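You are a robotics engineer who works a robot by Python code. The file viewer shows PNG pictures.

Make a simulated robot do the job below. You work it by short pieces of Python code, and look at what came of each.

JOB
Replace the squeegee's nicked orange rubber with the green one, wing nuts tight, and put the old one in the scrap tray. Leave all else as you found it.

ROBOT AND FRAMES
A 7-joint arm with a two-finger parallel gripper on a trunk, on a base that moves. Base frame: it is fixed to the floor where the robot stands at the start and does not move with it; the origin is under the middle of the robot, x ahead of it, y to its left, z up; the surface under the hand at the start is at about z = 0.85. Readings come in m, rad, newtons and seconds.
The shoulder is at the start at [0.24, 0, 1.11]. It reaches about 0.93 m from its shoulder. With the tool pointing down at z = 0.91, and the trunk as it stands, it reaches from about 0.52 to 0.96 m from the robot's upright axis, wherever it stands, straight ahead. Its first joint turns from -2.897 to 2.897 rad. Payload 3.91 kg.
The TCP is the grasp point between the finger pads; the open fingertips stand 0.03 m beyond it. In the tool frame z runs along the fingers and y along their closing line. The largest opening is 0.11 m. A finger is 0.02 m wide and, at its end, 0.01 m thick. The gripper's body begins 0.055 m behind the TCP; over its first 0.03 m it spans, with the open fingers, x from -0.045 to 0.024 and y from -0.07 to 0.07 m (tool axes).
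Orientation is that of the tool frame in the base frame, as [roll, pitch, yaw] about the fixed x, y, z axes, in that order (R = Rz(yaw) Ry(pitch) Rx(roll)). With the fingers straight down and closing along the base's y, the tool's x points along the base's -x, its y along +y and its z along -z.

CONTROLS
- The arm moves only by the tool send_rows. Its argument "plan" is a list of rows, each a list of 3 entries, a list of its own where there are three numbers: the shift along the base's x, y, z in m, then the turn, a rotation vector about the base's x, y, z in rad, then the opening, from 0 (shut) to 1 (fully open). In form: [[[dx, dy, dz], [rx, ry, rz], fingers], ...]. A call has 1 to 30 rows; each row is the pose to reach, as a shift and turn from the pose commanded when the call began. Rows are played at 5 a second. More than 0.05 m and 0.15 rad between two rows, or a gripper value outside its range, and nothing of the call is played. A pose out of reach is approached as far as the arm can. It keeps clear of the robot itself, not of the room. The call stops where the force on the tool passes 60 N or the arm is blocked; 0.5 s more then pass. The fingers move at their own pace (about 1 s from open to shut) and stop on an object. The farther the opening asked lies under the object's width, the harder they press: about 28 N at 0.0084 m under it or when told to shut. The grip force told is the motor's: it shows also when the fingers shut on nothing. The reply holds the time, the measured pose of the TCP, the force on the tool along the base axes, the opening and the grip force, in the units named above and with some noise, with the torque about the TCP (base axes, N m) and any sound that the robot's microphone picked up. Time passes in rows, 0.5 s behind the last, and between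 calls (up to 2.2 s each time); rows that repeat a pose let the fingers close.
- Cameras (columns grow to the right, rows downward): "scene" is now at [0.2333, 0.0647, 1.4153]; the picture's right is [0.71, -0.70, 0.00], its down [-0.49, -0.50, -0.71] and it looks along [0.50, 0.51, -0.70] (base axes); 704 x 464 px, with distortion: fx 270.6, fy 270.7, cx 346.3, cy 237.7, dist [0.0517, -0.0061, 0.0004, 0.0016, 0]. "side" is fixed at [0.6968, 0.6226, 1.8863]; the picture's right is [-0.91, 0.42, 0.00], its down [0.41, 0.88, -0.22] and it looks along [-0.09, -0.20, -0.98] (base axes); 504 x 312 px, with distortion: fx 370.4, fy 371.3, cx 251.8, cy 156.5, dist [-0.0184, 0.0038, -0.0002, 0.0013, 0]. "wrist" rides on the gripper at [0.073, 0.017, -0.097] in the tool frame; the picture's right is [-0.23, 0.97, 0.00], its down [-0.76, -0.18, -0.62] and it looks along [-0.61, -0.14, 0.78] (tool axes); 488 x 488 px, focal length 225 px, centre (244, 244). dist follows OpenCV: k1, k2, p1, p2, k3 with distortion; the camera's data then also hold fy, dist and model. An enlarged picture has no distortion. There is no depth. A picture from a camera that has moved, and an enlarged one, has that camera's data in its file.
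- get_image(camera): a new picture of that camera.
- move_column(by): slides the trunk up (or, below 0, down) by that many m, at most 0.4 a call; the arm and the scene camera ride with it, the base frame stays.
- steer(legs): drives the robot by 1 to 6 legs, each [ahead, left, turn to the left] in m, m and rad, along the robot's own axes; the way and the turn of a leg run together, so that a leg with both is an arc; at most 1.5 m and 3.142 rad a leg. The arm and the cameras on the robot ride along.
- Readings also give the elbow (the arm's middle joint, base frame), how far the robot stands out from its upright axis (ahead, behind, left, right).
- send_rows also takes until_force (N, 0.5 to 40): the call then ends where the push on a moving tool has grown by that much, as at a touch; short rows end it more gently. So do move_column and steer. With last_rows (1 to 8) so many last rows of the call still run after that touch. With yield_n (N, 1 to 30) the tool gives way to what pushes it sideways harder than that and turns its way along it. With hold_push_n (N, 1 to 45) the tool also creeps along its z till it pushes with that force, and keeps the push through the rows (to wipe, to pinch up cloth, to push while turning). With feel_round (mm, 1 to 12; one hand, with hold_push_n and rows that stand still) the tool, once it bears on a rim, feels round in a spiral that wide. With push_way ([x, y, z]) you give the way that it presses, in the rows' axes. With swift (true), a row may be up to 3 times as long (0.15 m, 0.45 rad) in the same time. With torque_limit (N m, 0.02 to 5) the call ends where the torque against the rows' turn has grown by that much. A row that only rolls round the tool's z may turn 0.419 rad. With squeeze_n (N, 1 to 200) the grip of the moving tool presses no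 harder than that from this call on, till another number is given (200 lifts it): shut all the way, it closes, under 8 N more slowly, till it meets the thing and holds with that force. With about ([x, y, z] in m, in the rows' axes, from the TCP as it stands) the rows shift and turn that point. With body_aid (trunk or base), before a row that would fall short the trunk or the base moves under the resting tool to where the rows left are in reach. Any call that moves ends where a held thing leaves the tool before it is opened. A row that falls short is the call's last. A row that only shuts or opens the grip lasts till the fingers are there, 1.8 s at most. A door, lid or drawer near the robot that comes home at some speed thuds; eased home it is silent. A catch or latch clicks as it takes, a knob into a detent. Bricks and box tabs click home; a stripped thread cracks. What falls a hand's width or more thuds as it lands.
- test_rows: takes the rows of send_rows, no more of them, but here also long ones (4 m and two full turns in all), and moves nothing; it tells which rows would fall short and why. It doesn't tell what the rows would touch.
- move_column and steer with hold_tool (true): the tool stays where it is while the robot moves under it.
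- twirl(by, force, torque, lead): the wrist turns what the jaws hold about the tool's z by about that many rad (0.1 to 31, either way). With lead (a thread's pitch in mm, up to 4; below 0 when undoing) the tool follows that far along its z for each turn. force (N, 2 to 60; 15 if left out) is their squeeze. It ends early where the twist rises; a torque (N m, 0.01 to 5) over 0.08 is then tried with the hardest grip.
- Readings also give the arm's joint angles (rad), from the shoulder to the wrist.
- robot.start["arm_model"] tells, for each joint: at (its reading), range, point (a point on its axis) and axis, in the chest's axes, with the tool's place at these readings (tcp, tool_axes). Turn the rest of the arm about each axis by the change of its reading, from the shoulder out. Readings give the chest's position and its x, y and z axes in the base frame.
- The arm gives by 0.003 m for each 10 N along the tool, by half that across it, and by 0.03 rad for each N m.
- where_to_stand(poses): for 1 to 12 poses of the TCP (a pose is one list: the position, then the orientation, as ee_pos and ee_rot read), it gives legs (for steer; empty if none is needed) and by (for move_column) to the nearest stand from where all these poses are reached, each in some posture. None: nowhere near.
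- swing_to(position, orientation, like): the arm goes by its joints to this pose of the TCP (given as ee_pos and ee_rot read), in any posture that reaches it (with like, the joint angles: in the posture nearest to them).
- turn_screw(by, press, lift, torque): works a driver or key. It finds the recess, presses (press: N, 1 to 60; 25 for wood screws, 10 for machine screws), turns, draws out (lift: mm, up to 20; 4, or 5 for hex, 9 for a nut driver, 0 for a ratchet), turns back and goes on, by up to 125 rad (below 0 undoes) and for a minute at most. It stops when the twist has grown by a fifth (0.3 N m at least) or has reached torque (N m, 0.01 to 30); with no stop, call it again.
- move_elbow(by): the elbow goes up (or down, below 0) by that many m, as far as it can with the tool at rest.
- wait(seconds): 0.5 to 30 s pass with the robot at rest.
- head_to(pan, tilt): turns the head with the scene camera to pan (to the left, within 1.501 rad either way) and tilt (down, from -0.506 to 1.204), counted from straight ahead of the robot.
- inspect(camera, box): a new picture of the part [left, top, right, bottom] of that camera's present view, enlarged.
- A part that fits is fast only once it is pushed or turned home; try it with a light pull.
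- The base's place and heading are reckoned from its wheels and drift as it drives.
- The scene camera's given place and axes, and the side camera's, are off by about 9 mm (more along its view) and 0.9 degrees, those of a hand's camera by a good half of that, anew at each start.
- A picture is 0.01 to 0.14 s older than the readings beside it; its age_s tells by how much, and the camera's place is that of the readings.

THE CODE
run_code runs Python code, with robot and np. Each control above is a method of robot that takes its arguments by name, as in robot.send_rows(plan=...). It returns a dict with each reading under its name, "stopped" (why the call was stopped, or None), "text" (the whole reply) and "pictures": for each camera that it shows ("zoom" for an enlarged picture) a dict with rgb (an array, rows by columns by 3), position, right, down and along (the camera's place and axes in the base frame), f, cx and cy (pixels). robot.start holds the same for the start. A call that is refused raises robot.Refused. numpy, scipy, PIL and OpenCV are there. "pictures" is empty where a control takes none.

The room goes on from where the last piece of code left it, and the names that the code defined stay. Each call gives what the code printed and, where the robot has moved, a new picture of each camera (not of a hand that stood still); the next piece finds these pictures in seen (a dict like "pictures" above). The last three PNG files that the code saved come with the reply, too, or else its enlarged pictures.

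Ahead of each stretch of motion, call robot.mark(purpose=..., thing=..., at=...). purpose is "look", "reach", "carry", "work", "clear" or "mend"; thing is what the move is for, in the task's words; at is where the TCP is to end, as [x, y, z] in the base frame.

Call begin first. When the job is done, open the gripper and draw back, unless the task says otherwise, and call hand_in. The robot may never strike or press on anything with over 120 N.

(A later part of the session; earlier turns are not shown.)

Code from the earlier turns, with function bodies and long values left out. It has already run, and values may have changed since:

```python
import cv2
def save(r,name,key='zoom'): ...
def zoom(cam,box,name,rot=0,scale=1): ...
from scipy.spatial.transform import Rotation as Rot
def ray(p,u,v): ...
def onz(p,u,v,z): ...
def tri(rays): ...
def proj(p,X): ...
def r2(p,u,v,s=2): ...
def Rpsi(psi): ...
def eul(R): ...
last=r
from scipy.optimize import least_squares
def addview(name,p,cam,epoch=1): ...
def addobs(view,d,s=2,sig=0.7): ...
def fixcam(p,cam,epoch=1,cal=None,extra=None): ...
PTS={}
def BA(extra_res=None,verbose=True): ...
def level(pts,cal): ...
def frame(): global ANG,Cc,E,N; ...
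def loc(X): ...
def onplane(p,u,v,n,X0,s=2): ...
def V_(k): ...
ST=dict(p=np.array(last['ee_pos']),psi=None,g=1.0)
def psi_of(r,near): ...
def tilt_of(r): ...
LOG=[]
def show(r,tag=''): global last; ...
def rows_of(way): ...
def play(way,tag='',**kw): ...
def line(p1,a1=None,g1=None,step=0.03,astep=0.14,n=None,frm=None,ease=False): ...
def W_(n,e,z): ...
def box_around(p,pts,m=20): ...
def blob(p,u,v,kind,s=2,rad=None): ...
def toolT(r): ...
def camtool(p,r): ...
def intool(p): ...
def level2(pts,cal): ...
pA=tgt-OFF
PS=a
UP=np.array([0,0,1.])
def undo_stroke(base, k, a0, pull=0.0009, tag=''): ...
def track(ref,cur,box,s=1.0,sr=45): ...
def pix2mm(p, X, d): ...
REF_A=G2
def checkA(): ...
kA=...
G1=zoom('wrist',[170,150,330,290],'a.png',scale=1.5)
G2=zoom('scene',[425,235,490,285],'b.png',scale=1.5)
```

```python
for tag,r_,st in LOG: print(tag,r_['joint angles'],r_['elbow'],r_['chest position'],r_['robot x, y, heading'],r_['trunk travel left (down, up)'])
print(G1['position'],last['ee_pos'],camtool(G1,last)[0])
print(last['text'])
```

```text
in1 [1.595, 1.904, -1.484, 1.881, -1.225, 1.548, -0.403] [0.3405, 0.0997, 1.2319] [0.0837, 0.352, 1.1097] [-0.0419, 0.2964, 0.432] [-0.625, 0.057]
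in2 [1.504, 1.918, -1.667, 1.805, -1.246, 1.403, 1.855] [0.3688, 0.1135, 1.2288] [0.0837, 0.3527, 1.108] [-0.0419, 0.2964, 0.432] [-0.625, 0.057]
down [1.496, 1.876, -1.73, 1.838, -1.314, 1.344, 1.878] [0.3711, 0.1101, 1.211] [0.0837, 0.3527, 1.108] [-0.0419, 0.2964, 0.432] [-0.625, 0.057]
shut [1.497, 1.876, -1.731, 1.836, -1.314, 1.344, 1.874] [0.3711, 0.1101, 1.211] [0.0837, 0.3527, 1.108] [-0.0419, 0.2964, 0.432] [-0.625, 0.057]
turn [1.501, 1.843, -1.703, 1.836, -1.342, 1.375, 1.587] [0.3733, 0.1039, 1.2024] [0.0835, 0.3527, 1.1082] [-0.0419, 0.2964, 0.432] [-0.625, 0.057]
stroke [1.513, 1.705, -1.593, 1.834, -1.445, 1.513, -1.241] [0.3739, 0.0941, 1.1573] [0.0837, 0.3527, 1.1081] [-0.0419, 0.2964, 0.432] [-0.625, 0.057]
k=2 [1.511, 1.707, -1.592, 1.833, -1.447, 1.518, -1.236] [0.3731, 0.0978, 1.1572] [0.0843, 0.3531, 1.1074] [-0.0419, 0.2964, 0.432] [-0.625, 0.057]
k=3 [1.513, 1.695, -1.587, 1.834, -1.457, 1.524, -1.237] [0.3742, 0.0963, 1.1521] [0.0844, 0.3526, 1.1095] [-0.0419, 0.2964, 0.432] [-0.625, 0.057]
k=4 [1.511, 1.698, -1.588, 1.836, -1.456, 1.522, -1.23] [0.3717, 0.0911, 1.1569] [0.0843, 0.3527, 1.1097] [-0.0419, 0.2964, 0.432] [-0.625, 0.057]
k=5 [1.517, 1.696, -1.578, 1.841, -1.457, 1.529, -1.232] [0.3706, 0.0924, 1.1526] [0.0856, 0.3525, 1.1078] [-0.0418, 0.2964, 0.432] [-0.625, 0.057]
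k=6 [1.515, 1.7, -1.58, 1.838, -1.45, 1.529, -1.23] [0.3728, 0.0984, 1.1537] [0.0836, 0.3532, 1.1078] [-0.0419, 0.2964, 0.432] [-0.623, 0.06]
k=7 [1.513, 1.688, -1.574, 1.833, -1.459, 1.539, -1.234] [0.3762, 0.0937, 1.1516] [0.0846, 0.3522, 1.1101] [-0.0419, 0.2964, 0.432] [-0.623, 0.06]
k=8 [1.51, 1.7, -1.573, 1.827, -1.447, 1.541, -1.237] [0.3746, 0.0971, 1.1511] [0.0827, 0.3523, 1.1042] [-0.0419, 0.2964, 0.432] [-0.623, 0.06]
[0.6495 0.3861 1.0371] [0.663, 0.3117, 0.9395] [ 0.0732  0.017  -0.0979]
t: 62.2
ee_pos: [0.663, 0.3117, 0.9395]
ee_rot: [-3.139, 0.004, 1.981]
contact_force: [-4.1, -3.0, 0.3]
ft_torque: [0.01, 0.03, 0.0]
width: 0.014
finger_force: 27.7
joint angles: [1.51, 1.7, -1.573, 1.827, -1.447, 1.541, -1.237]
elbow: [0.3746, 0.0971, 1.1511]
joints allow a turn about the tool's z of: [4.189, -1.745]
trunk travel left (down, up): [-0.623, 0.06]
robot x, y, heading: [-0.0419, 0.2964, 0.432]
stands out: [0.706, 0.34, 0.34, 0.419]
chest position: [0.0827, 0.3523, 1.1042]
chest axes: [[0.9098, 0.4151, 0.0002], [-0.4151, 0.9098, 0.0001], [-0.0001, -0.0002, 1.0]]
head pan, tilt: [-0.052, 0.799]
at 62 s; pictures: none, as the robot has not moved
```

```python
pA=pA-N*0.0006
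p=ST['p']-N*0.0006+UP*0.002
r=play([((ST['p']+p)/2,ST['psi'],0.0)]+[(p,ST['psi'],0.0)]*2,'pull'); o=checkA()
G1=zoom('wrist',[170,150,330,290],'a.png',scale=1.5)
G2=zoom('scene',[425,235,490,285],'b.png',scale=1.5)
```

```text
pull t=62.9 loc=[ -0.6 -82.6  40.4] err=[ 0.9 -2.8 -1.4] psi=-66.4/-66.4 tilt=[ 0. -7.] F(nez)=[-2.5 -1.4 -2.9] T=[-0.13, 0.0, 0.04] w=0.014 ff=28.0 j7=-1.237 stop=None joints allow a turn about the tool's z of: [4.189, -1.745]
    nut-e1 [0.51 3.15] e1-cradle [0.04 0.14] hand-e1 [0.75 7.6 ] exp 2.5
at 63 s; pictures: scene, wrist, side, a.png, b.png
```

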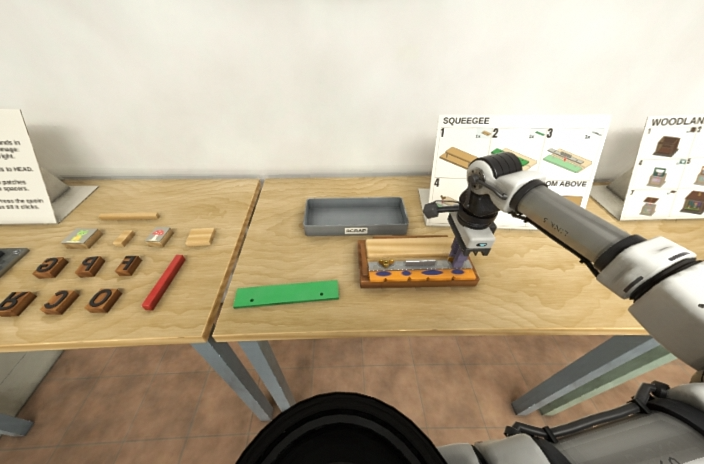

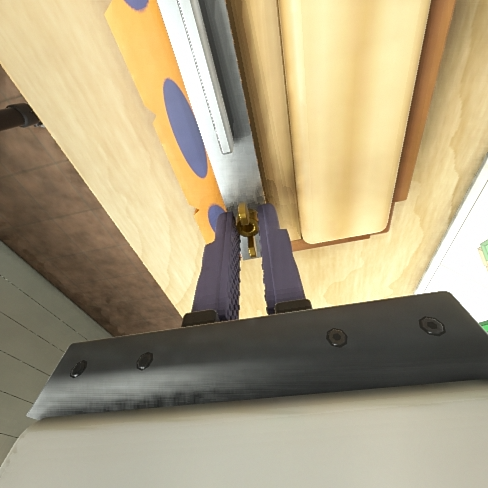

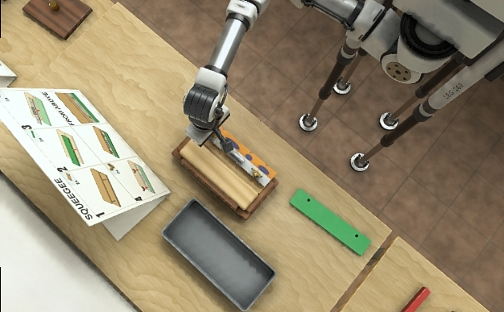

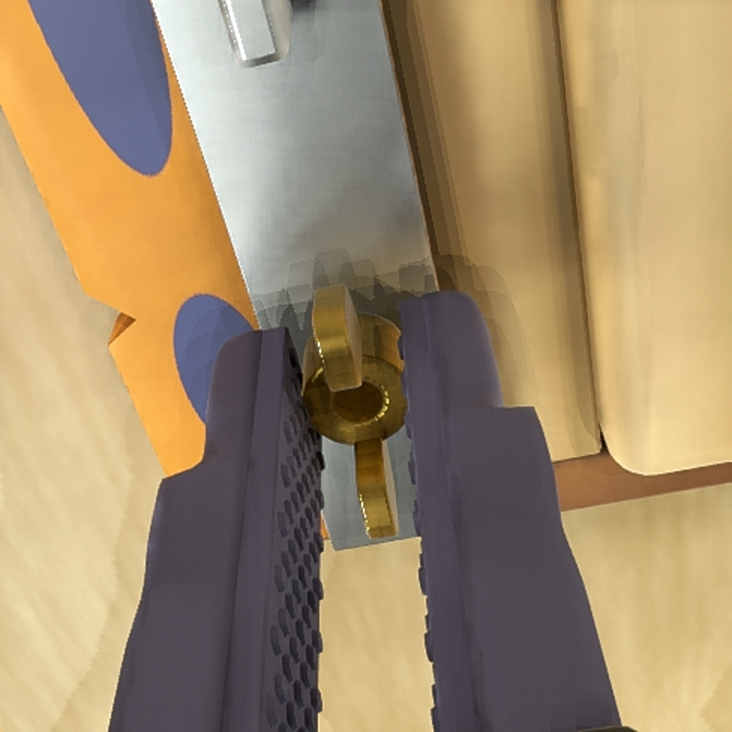

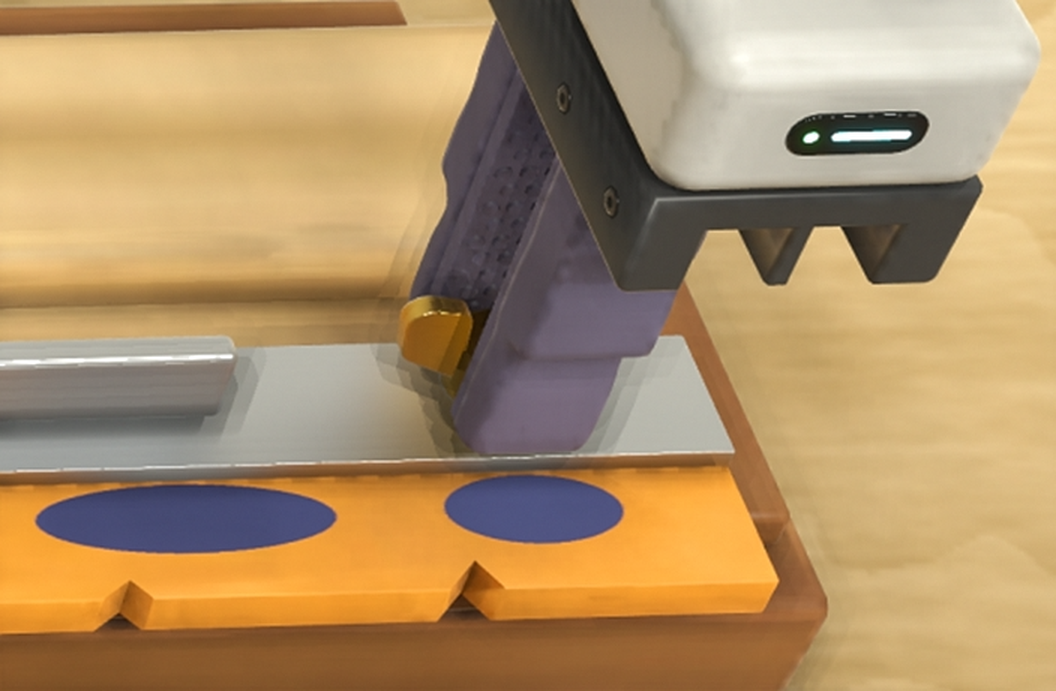

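```python
def recentre(r):
    F=np.array(r['contact_force']); return np.clip(F@N*0.0001,-.0005,.0005)*N+np.clip(F@E*0.00012,-.0005,.0005)*E
pA=pA+recentre(last)-E*0.0003-UP*0.0007
for i in range(8):
    r=undo_stroke(pA,kA,PS,pull=0.0022); kA+=1; o=checkA(); pA=pA+recentre(r)
    if r['stopped'] or abs(r['width']-0.014)>0.002 or r['contact_force'][2]>-1.0: break
G1=zoom('wrist',[170,150,330,290],'a.png',scale=1.5)
G2=zoom('scene',[425,235,490,285],'b.png',scale=1.5)
```

```text
k=9 t=68.4 loc=[ -1.6 -81.4  41.1] err=[-0.4 -1.6  0.8] psi=-66.3/-66.4 tilt=[ 2. -3.] F(nez)=[ 0.3  0.4 -0.7] T=[0.02, -0.01, 0.01] w=0.014 ff=27.7 j7=-1.239 stop=None joints allow a turn about the tool's z of: [4.189, -1.745]
    nut-e1 [-0.64  5.45] e1-cradle [-0.38 -0.12] hand-e1 [-0.79  6.53] exp 3.0
at 68 s; pictures: scene, wrist, side, a.png, b.png
```

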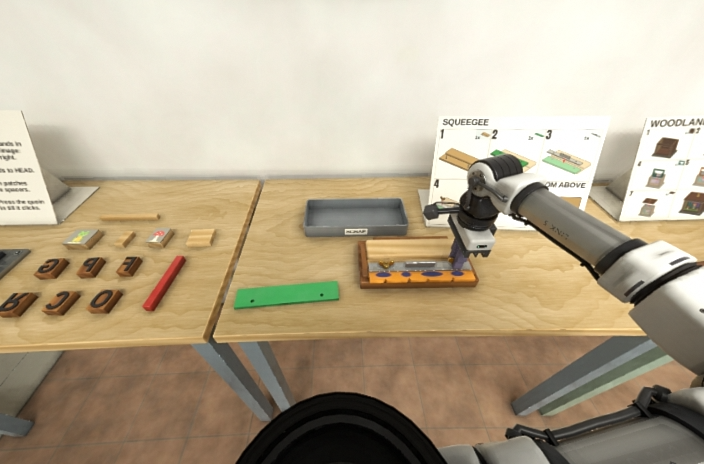

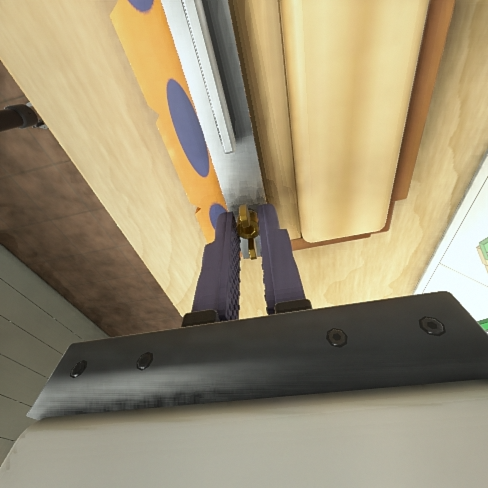

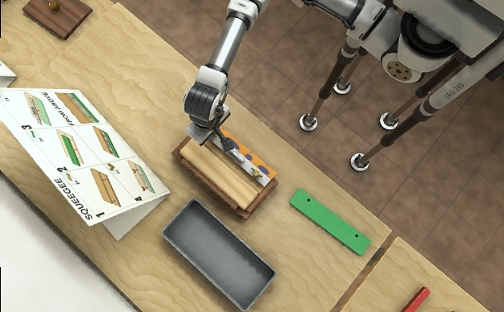

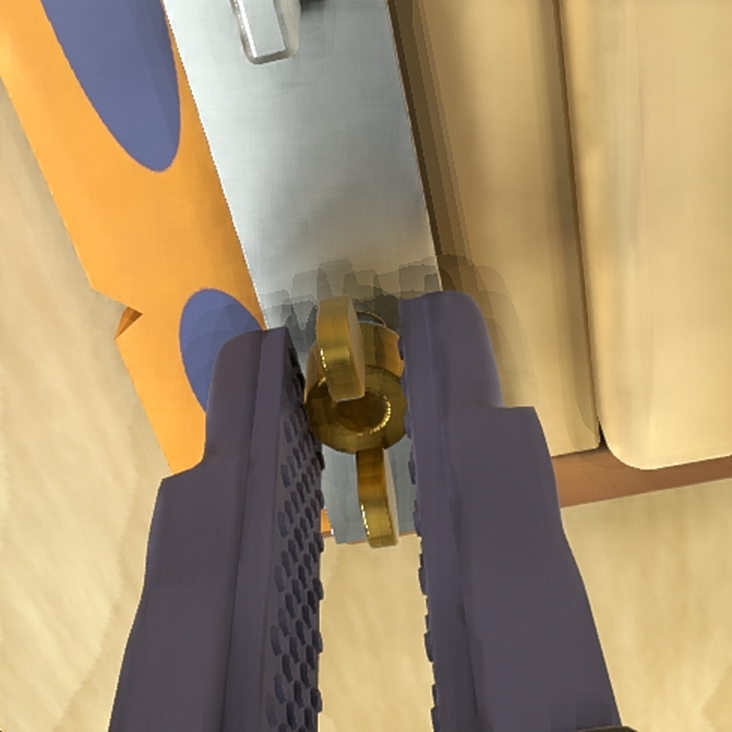

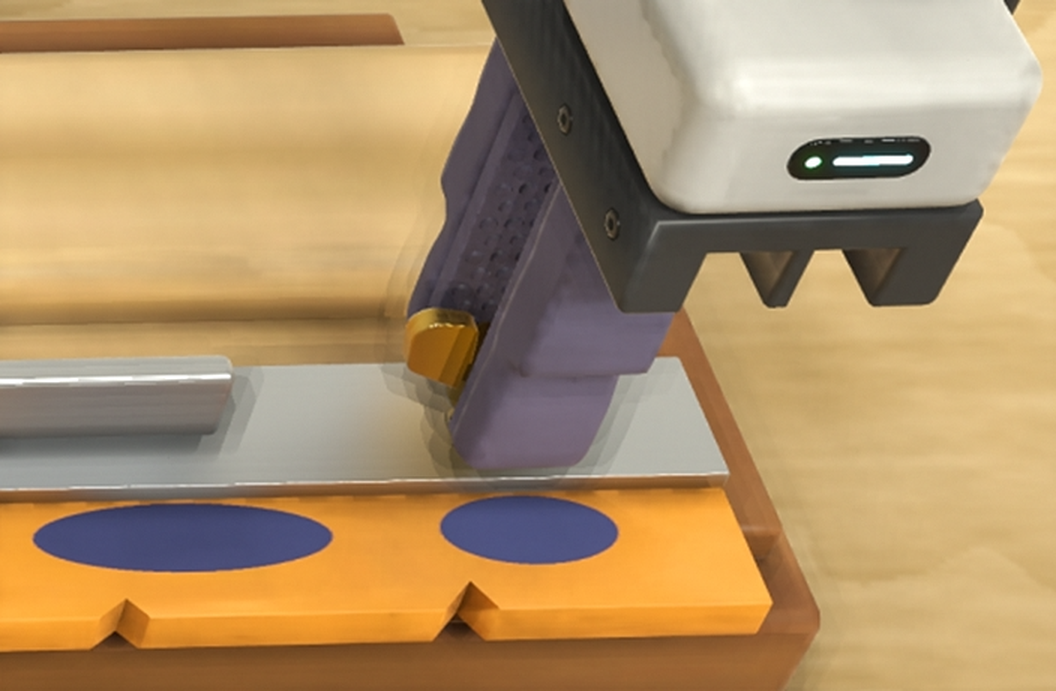

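```python
OFFA=dict(cmd=ST['p'].copy(),psi=ST['psi'],G1=G1,r=last)
sc=fixcam(seen['scene'],'scene')
for uv in [(300,339),(400,336),(500,334),(600,333)]: print('edge',loc(onz(sc,*uv,0.8475)).round(0))
for uv in [(361,290),(477,287),(305,237),(408,235),(427,226),(580,232)]: print(loc(onz(sc,*uv,0.8475)).round(0))
parkA=W_(0,-190,-19)
robot.mark(purpose='carry',thing='right wing nut',at=parkA.tolist())
p0=ST['p'].copy(); a=ST['psi']
way=[(p0+UP*0.003,a,0),(p0+UP*0.009,a,0),(p0+UP*0.018,a,0),(p0+UP*0.026-E*0.008,a,0),(p0+UP*0.028-E*0.028,a,0),(p0+UP*0.024-E*0.055,a,0)]
r=play(way,'liftA')
G1=zoom('wrist',[150,90,340,290],'a.png',scale=2)
G2=zoom('scene',[425,235,490,285],'b.png',scale=1.5)
```

```text
edge [-147.  275.  -53.]
edge [-146.   62.  -53.]
edge [-144. -149.  -53.]
edge [-143. -354.  -53.]
[-30. 138. -53.]
[ -27. -145.  -53.]
[156. 289. -53.]
[155. -12. -53.]
[192. -75. -53.]
[ 154. -499.  -53.]
liftA t=70.7 loc=[  -1.2 -137.5   61.8] err=[ 0.4 -2.5 -2.5] psi=-66.6/-66.4 tilt=[ 1. -1.] F(nez)=[-0.7  0.5 -0.1] T=[-0.01, 0.02, -0.01] w=0.014 ff=27.3 j7=-1.389 stop=None joints allow a turn about the tool's z of: [4.189, -1.571]
at 71 s; pictures: scene, wrist, side, a.png, b.png
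```

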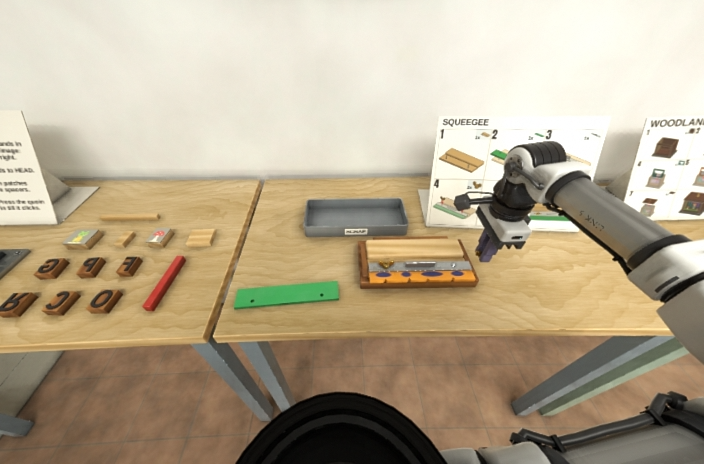

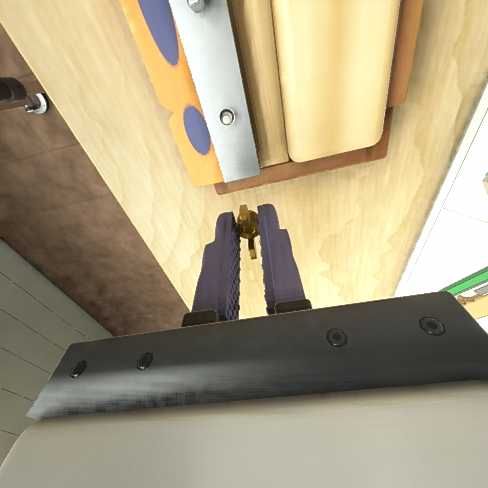

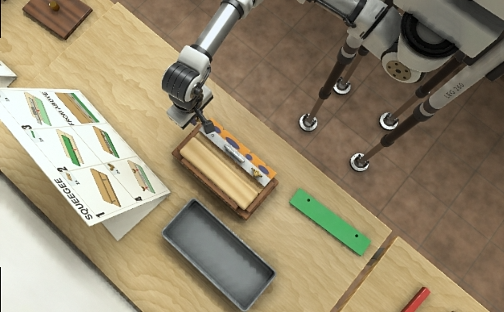

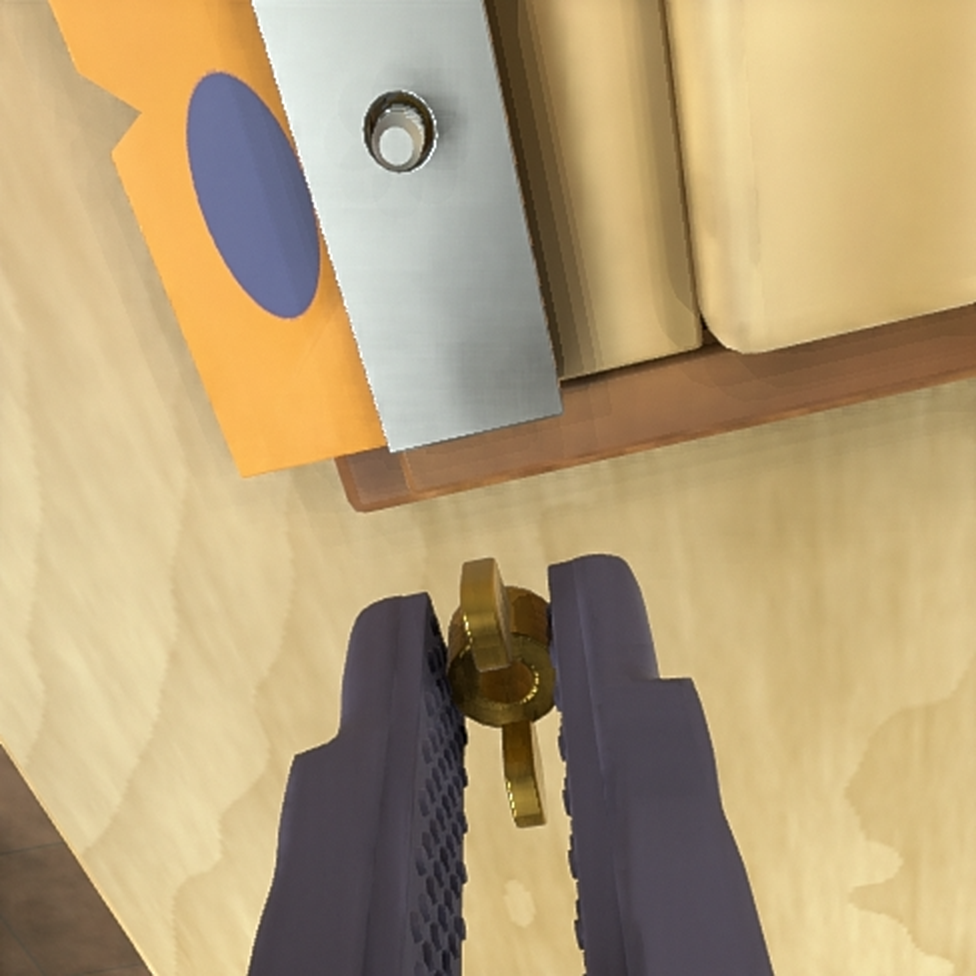

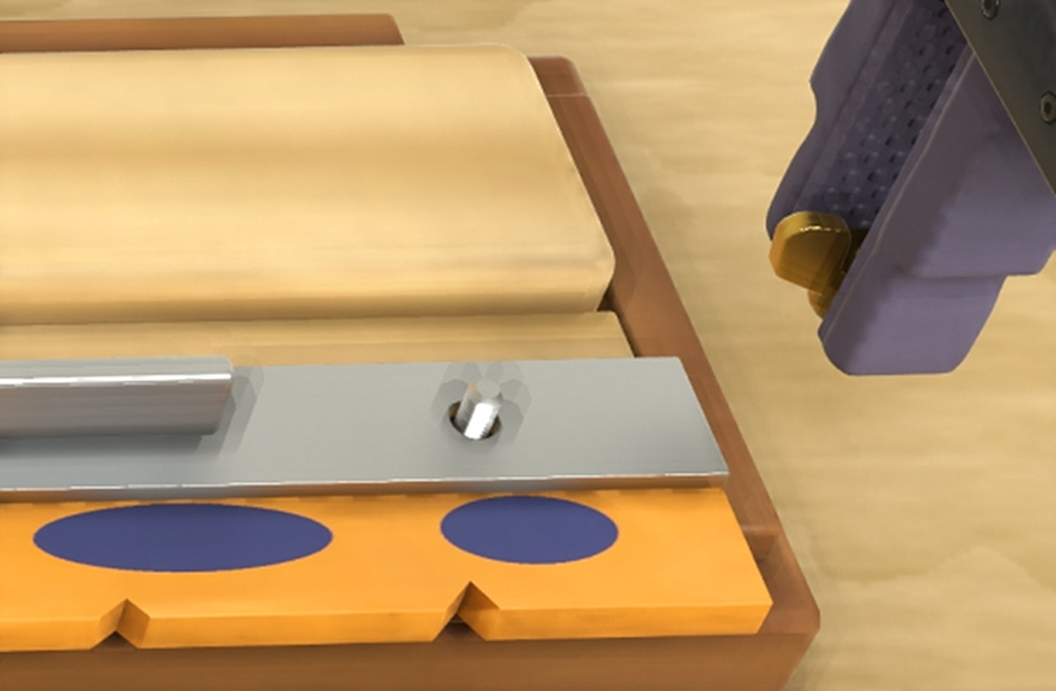

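```python
WA_stud=G1; SA_stud=G2
a=ST['psi']
way=[(W_(-1,-160,60),a,0),(W_(0,-180,47),a,0),(W_(0,-189,26),a,0),(W_(0,-190,5),a,0),(W_(0,-190,-7),a,0),(W_(0,-190,-11),a,0)]
r=play(way,'overpark')
way=line(W_(0,-190,-24),step=0.0012)
r=play(way,'touch',until_force=2.5)
G1=zoom('wrist',[170,150,330,290],'a.png',scale=1.5)
G2=zoom('scene',[465,245,530,295],'b.png',scale=1.5)
print(r['text'])
```

```text
overpark t=72.1 loc=[   0.3 -189.6  -12. ] err=[ 0.1  0.4 -1. ] psi=-66.6/-66.4 tilt=[ 1. -1.] F(nez)=[-0.3 -0.1 -0.4] T=[0.02, 0.0, -0.01] w=0.014 ff=28.3 j7=-1.525 stop=None joints allow a turn about the tool's z of: [4.538, -1.396]
touch t=74.4 loc=[  -0.1 -191.4  -18.5] err=[0. 0. 0.] psi=-66.6/-66.6 tilt=[ 1. -1.] F(nez)=[-0.3  0.3  0.5] T=[0.0, -0.04, -0.03] w=0.014 ff=28.2 j7=-1.531 stop=stopped in row 9: the force on the tool changed by as much as was asked; the commanded pose now lies on the row's line, as far along as the tool got joints allow a turn about the tool's z of: [4.538, -1.396] stopped in row 9: the force on the tool changed by as much as was asked; the commanded pose now lies on the row's line, as far along as the tool got
t: 74.4
ee_pos: [0.7055, 0.2122, 0.8821]
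ee_rot: [3.141, 0.001, 1.979]
contact_force: [-0.4, 0.2, 0.5]
ft_torque: [0.0, -0.04, -0.03]
width: 0.014
finger_force: 28.2
joint angles: [1.538, 1.602, -1.66, 1.562, -1.539, 1.482, -1.531]
elbow: [0.3656, 0.0888, 1.1186]
joints allow a turn about the tool's z of: [4.538, -1.396]
trunk travel left (down, up): [-0.624, 0.058]
robot x, y, heading: [-0.0419, 0.2964, 0.432]
stands out: [0.703, 0.34, 0.34, 0.441]
chest position: [0.0835, 0.3538, 1.1097]
chest axes: [[0.9097, 0.4152, 0.0001], [-0.4152, 0.9097, 0.0], [-0.0001, 0.0, 1.0]]
head pan, tilt: [-0.052, 0.799]
stopped in row 9: the force on the tool changed by as much as was asked; the commanded pose now lies on the row's line, as far along as the tool got
at 74 s; pictures: scene, wrist, side, a.png, b.png
```

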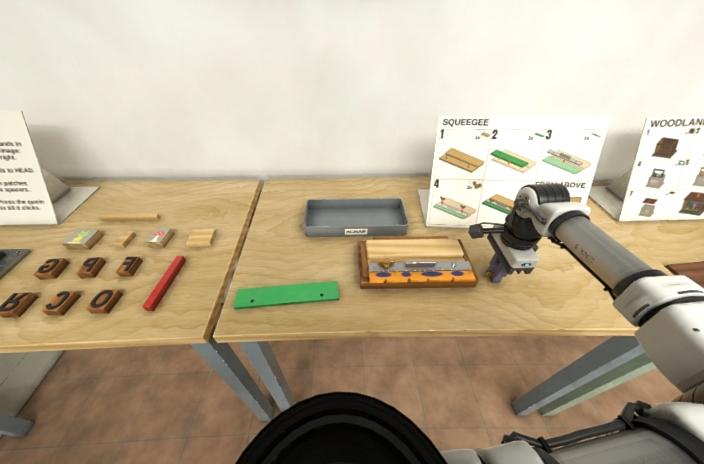

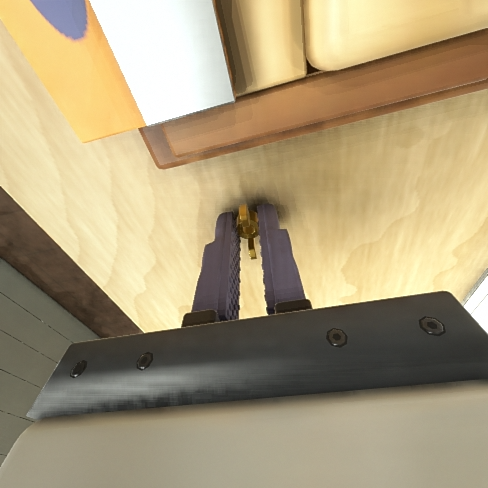

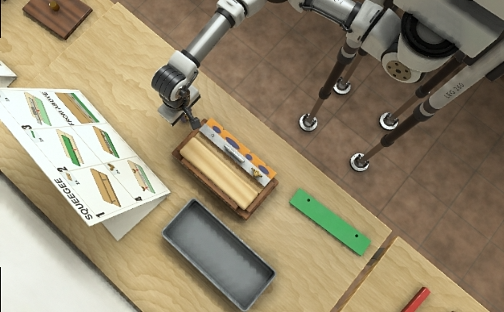

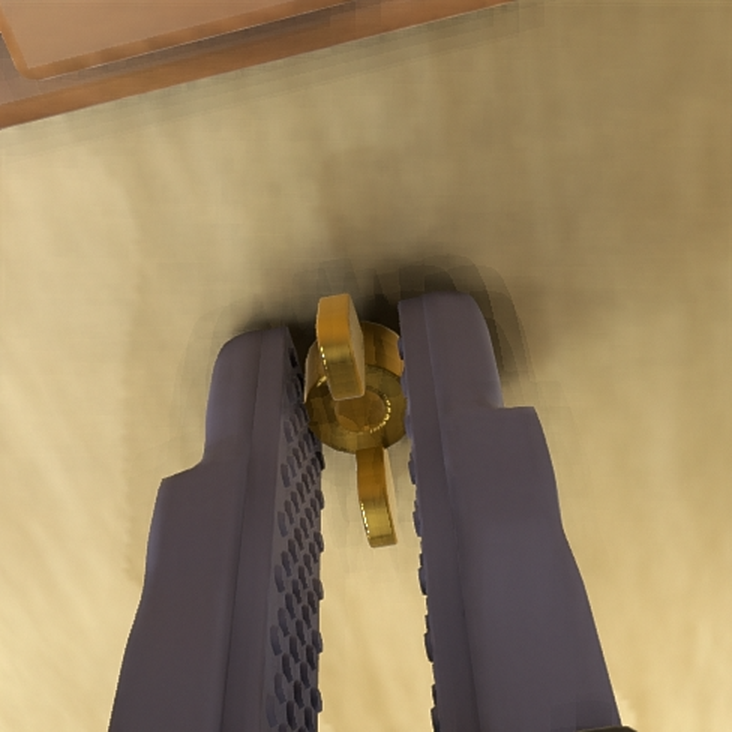

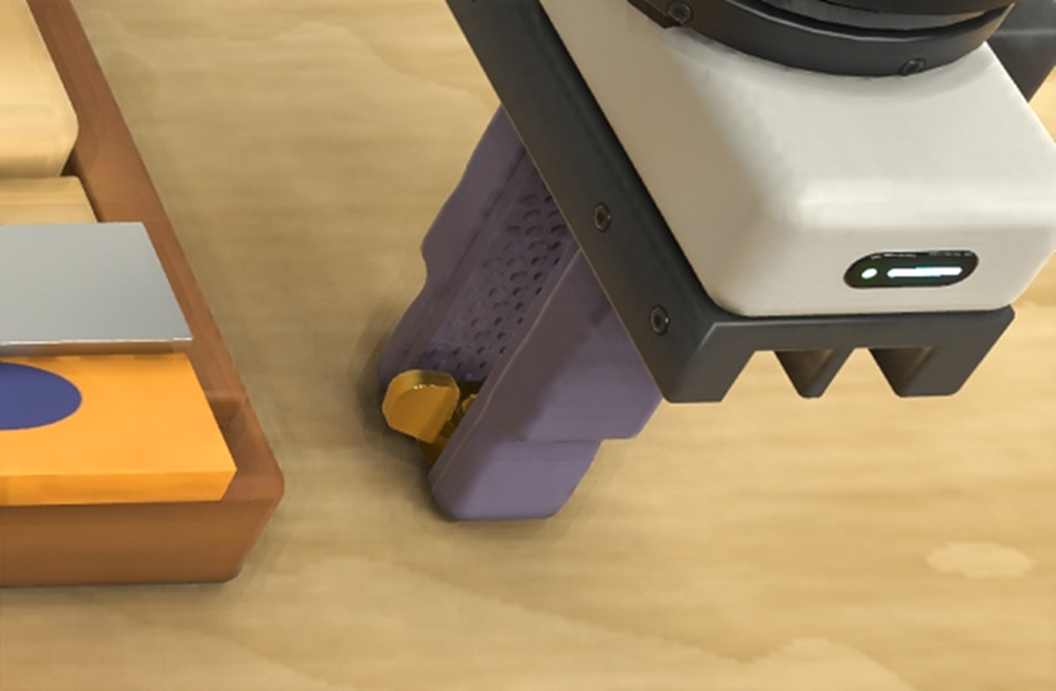

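```python
def play(way,tag='',**kw):
    p_start=ST['p'].copy(); a_start=ST['psi']
    r=robot.send_rows(plan=rows_of(way),**kw)
    if r['stopped'] is None: ST.update(p=np.array(way[-1][0],float),psi=way[-1][1],g=way[-1][2])
    else:
        import re
        m=re.search(r'row (\d+)',r['stopped']); i=int(m.group(1))-1 if m else len(way)-1
        pm=np.array(r['ee_pos']); d=np.array(way[i][0])-(np.array(way[i-1][0]) if i>0 else p_start)
        am=psi_of(r,way[i][1])
        if "row's line" in r['stopped'] and np.linalg.norm(d)>1e-5 and abs(way[-1][1]-a_start)<1e-6:
            d/=np.linalg.norm(d); ST.update(p=np.array(way[i][0])+d*((pm-way[i][0])@d),g=way[i][2])
        else: ST.update(p=pm,psi=am,g=way[i][2])
    show(r,tag); return r
def spline(pts,angs,gs,n):
    # smooth path through points (first is the present pose), even in arc length with eased ends
    from scipy.interpolate import PchipInterpolator
    P=np.array(pts); s=np.r_[0,np.cumsum(np.linalg.norm(np.diff(P,axis=0),axis=1))]; s/=s[-1]
    f=PchipInterpolator(s,P); u=np.linspace(0,1,n+1)[1:]; t=0.5*u+0.5*(u*u*(3-2*u))
    A=np.interp(t,s,angs); G=np.interp(t,s,gs)
    return [(f(tt),float(aa),float(gg)) for tt,aa,gg in zip(t,A,G)]
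def steps(way):
    P=np.array([ST['p']]+[w[0] for w in way]); A=np.array([ST['psi']]+[w[1] for w in way])
    return len(way),np.linalg.norm(np.diff(P,axis=0),axis=1).max().round(4),np.abs(np.diff(A)).max().round(3)
ST['p']=W_(0,-190,-18.5); ST['psi']=PS+np.pi; a=ST['psi']
PARK_A=dict(p=ST['p'].copy(),psi=a,G=G1)
robot.mark(purpose='clear',thing='right wing nut',at=W_(0,-190,15).tolist())
way=[(ST['p'].copy(),a,0.3),(W_(0,-190,-6),a,0.33),(W_(0,-190,14),a,0.36)]
r=play(way,'release')
robot.mark(purpose='reach',thing='left wing nut',at=W_(0,80,33).tolist())
pts=[ST['p'],W_(0,-178,55),W_(0,-120,85),W_(0,20,88),W_(0,80,68)]
way=spline(pts,[0]*5,[0.36,0.42,0.42,0.42,0.42],23)
way=[(p,a+(PS-a)*(i+1)/23,g) for i,(p,_,g) in enumerate(way)]
print(steps(way))
r=play(way,'toB')
G1=zoom('wrist',[170,110,330,270],'a.png',scale=2)
G2=zoom('scene',[465,245,530,295],'b.png',scale=1.5)
```

```text
release t=76.0 loc=[  -0.7 -190.1   12.6] err=[-0.6 -0.4 -1.4] psi=-66.6/-66.4 tilt=[ 1. -1.] F(nez)=[0.1 0.6 0.3] T=[-0.03, -0.03, -0.03] w=0.0398 ff=0.0 j7=-1.529 stop=None joints allow a turn about the tool's z of: [4.538, -1.396]
(23, np.float64(0.0172), np.float64(0.137))
toB t=81.0 loc=[-1.4 79.1 66.7] err=[-0.9 -1.4 -1.3] psi=-246.6/-246.4 tilt=[ 1. -3.] F(nez)=[ 0.   0.3 -0.5] T=[0.01, -0.01, 0.02] w=0.0461 ff=0.1 j7=2.299 stop=None joints allow a turn about the tool's z of: [0.698, -5.236]
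at 81 s; pictures: scene, wrist, side, a.png, b.png
```

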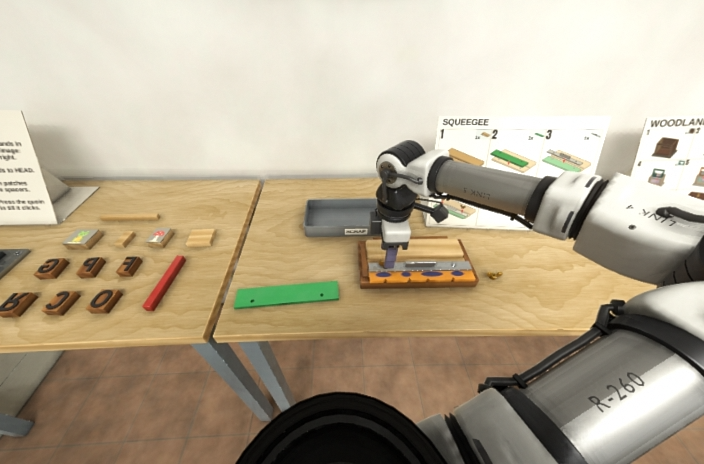

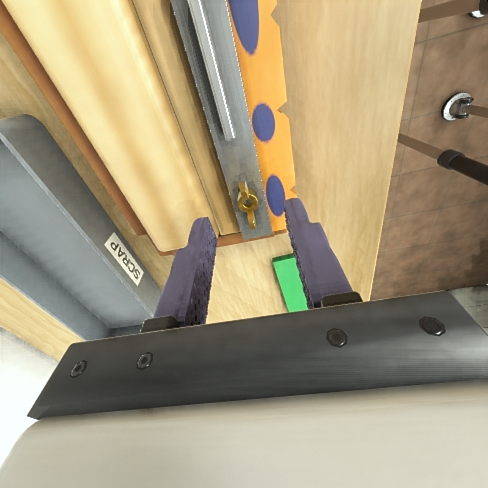

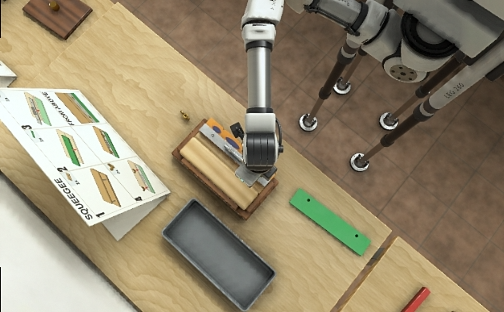

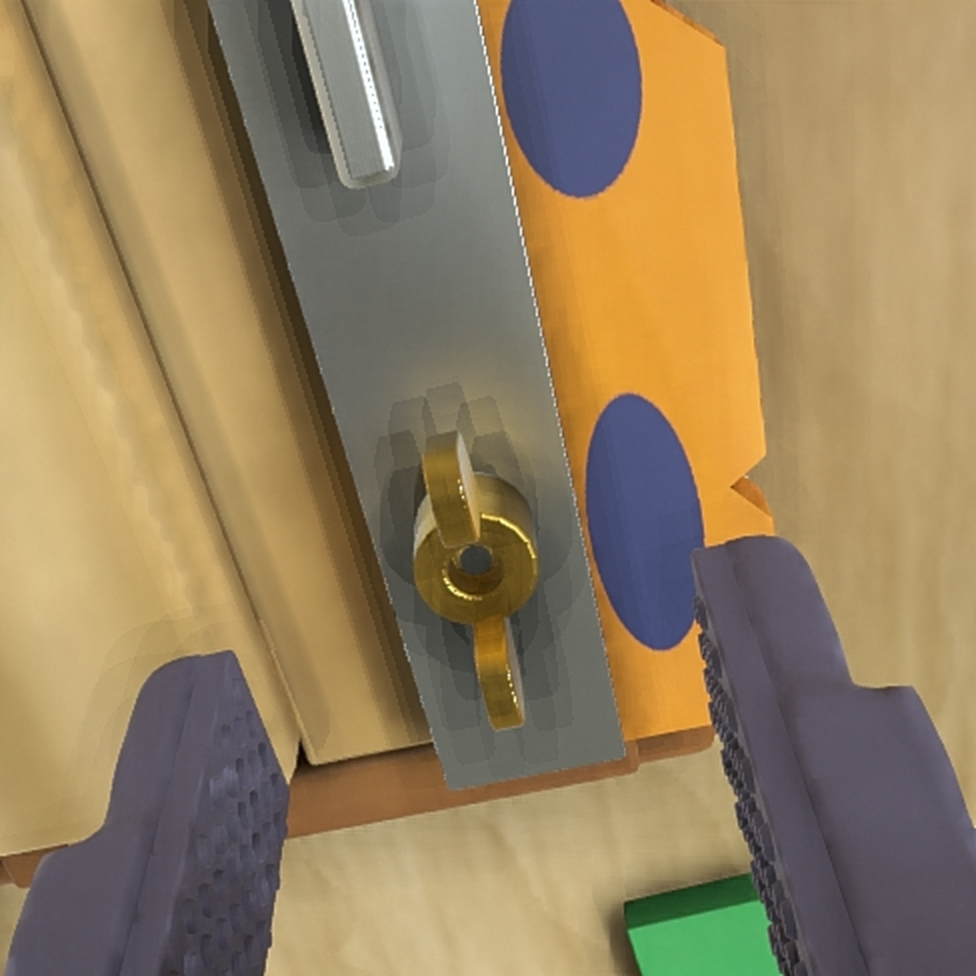

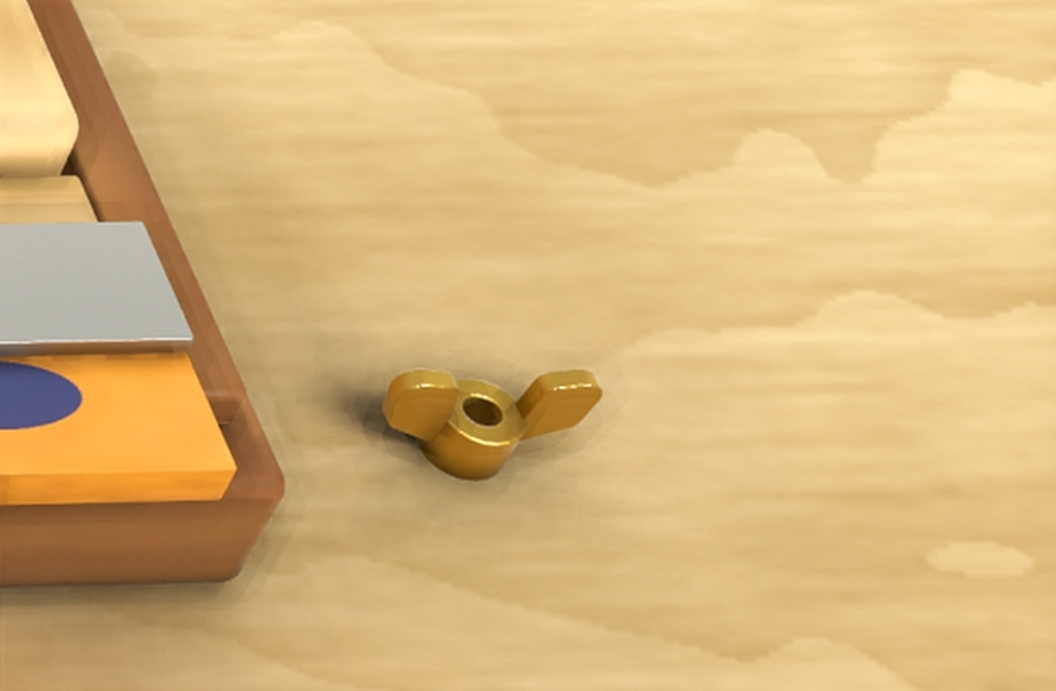

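```python
LP={k:loc(v)/1000 for k,v in PTS.items()}   # local n,e,z
Q=np.stack([N,E,UP],1)
def handpose(p,obs,r=None,s=2,pts=None,fit_rot=0.003):
    # pose of the TCP in squeegee coordinates from marks in a wrist picture
    r=r or last; pts=pts or LP; cam=intool(p); t0,R0=toolT(r); t0=Q.T@(t0-Cc); R0=Q.T@R0
    uv={k:(np.array(blob(p,*v,'blue',s)) if (k[0]=='e' and k[1].isdigit()) else (np.array(v)+.5)/s-.5) for k,v in obs.items()}
    def f(x):
        R=Rot.from_rotvec(x[3:]).as_matrix()@R0
        return np.concatenate([(proj(cam,R.T@(pts[k]-x[:3]))-u)/0.7 for k,u in uv.items()]+[x[3:]/np.array([fit_rot,fit_rot,0.02]),(x[:3]-t0)/0.003])
    sol=least_squares(f,np.r_[t0,0,0,0],x_scale=1e-3)
    print('hand (n,e,z)',(sol.x[:3]*1000).round(2),'reading',(t0*1000).round(1),'rot mrad',(sol.x[3:]*1000).round(1),'res',(sol.fun[:-6]*.7).round(1))
    return sol.x[:3],Rot.from_rotvec(sol.x[3:]).as_matrix()@R0
hp,hR=handpose(G1,dict(nB=(476,565),e4=(645,521),snl=(626,757),sfl=(449,789)))
cam=intool(PARK_A['G'])
o,d=r2(cam,359,409,1.5); print('nut A in hand',[(o+d*(z-o[2])/d[2]).round(4) for z in (0.022,0.023,0.024)])
print(loc(ST['p']))
```

```text
hand (n,e,z) [ 0.81 81.3  65.45] reading [-1.4 79.1 66.7] rot mrad [-1.6 -0.1  7.9] res [-0.1  1.   0.6 -0.6 -0.6 -0.3  0.1 -0.2]
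nut A in hand [array([0.0001, 0.0004, 0.022 ]), array([-0.0006,  0.0002,  0.023 ]), array([-0.0013,  0.0001,  0.024 ])]
[-0. 80. 68.]
at 81 s; pictures: none, as the robot has not moved
```

```python
pB=W_(-0.6,79.2,34.3)
robot.mark(purpose='reach',thing='left wing nut',at=W_(0,80,33).tolist())
way=line(pB,PS,0.42,n=5,ease=True)
r=play(way+[(pB,PS,0.0)],'gripB')
G1=zoom('wrist',[170,150,330,290],'a.png',scale=1.5)
robot.mark(purpose='work',thing='left wing nut',at=W_(0,80,33).tolist())
if abs(r['width']-0.014)<0.002:
    for da in (0.03,0.08,0.16):
        r=play([(pB+UP*0.0003*da/0.16,PS+da,0.0)],'ease')
    r=play(line(pB+UP*0.0006,PS+np.pi,0.0,astep=0.41),'k=1'); kB=1
REF_B=zoom('scene',[355,235,420,285],'b.png',scale=1.5)
```

```text
gripB t=83.3 loc=[-0.4 78.9 33.3] err=[ 0.3 -0.2 -1. ] psi=-246.5/-246.4 tilt=[ 4. -2.] F(nez)=[ 3.2  0.  -0.4] T=[-0.01, 0.0, 0.01] w=0.0141 ff=27.8 j7=2.313 stop=None joints allow a turn about the tool's z of: [0.698, -5.236]
ease t=83.8 loc=[-0.4 78.7 33.3] err=[ 0.4 -0.3 -1.1] psi=-245.2/-244.7 tilt=[ 3. -1.] F(nez)=[0.5 2.7 0.7] T=[0.07, 0.04, -0.13] w=0.0141 ff=27.9 j7=2.288 stop=None joints allow a turn about the tool's z of: [0.698, -5.236]
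ease t=84.2 loc=[-0.9 77.1 32. ] err=[ 0.6 -2.  -2.5] psi=-242.2/-241.8 tilt=[2. 1.] F(nez)=[ 1.4  2.3 -0.1] T=[0.01, 0.03, -0.11] w=0.0141 ff=27.4 j7=2.236 stop=None joints allow a turn about the tool's z of: [0.698, -5.236]
ease t=85.4 loc=[-1.2 77.3 34.3] err=[ 0.2 -1.9 -0.3] psi=-237.4/-237.3 tilt=[-1.  1.] F(nez)=[ 0.6 -0.2 -0.9] T=[0.07, -0.01, -0.02] w=0.0136 ff=28.0 j7=2.149 stop=None joints allow a turn about the tool's z of: [0.873, -5.061]
k=1 t=87.4 loc=[-0.7 79.  34.5] err=[-0.  -0.2 -0.4] psi=-66.5/-66.4 tilt=[2. 6.] F(nez)=[-0.6  0.5 -0.9] T=[0.04, -0.01, -0.02] w=0.0131 ff=28.1 j7=-0.798 stop=None joints allow a turn about the tool's z of: [3.84, -2.094]
at 87 s; pictures: scene, wrist, side, a.png, b.png
```

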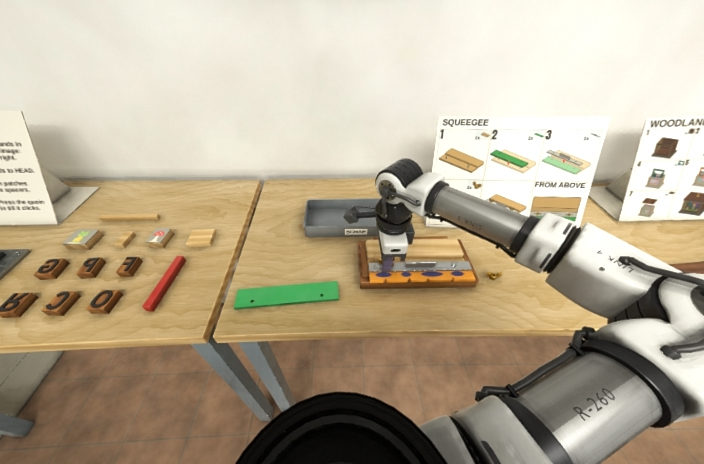

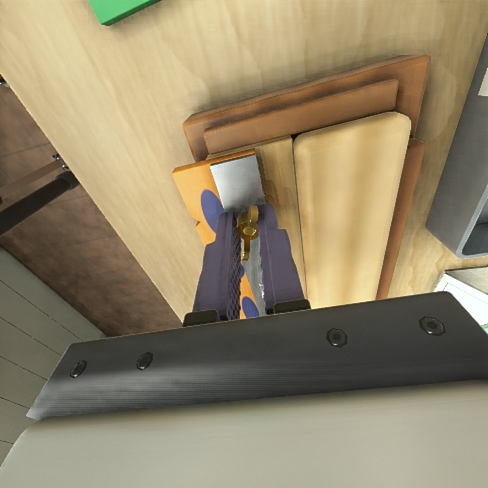

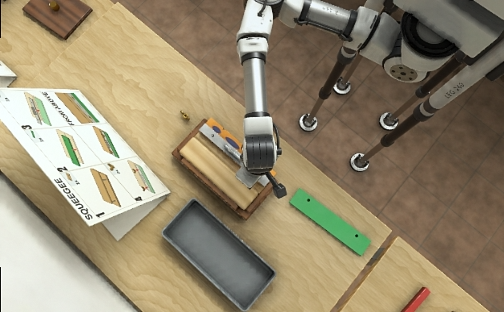

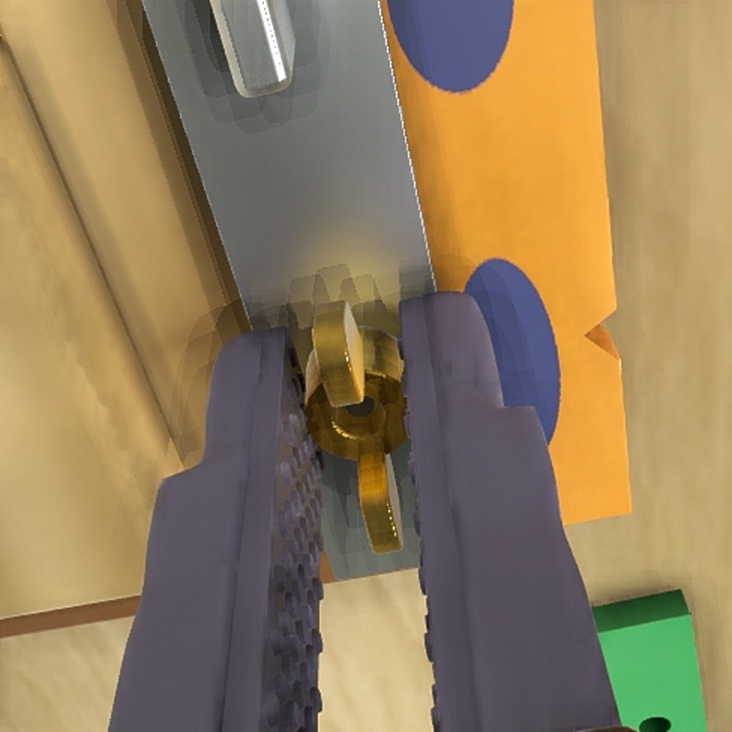

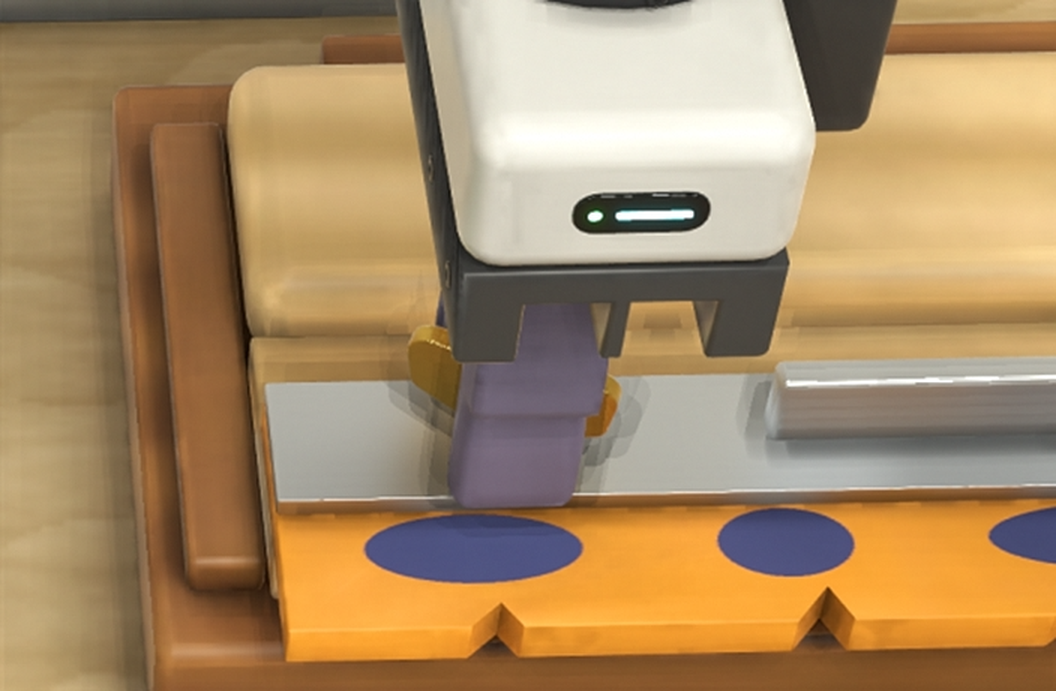

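```python
G1=zoom('wrist',[205,185,295,275],'a.png',scale=2)
```

```text
at 87 s; pictures: a.png
```

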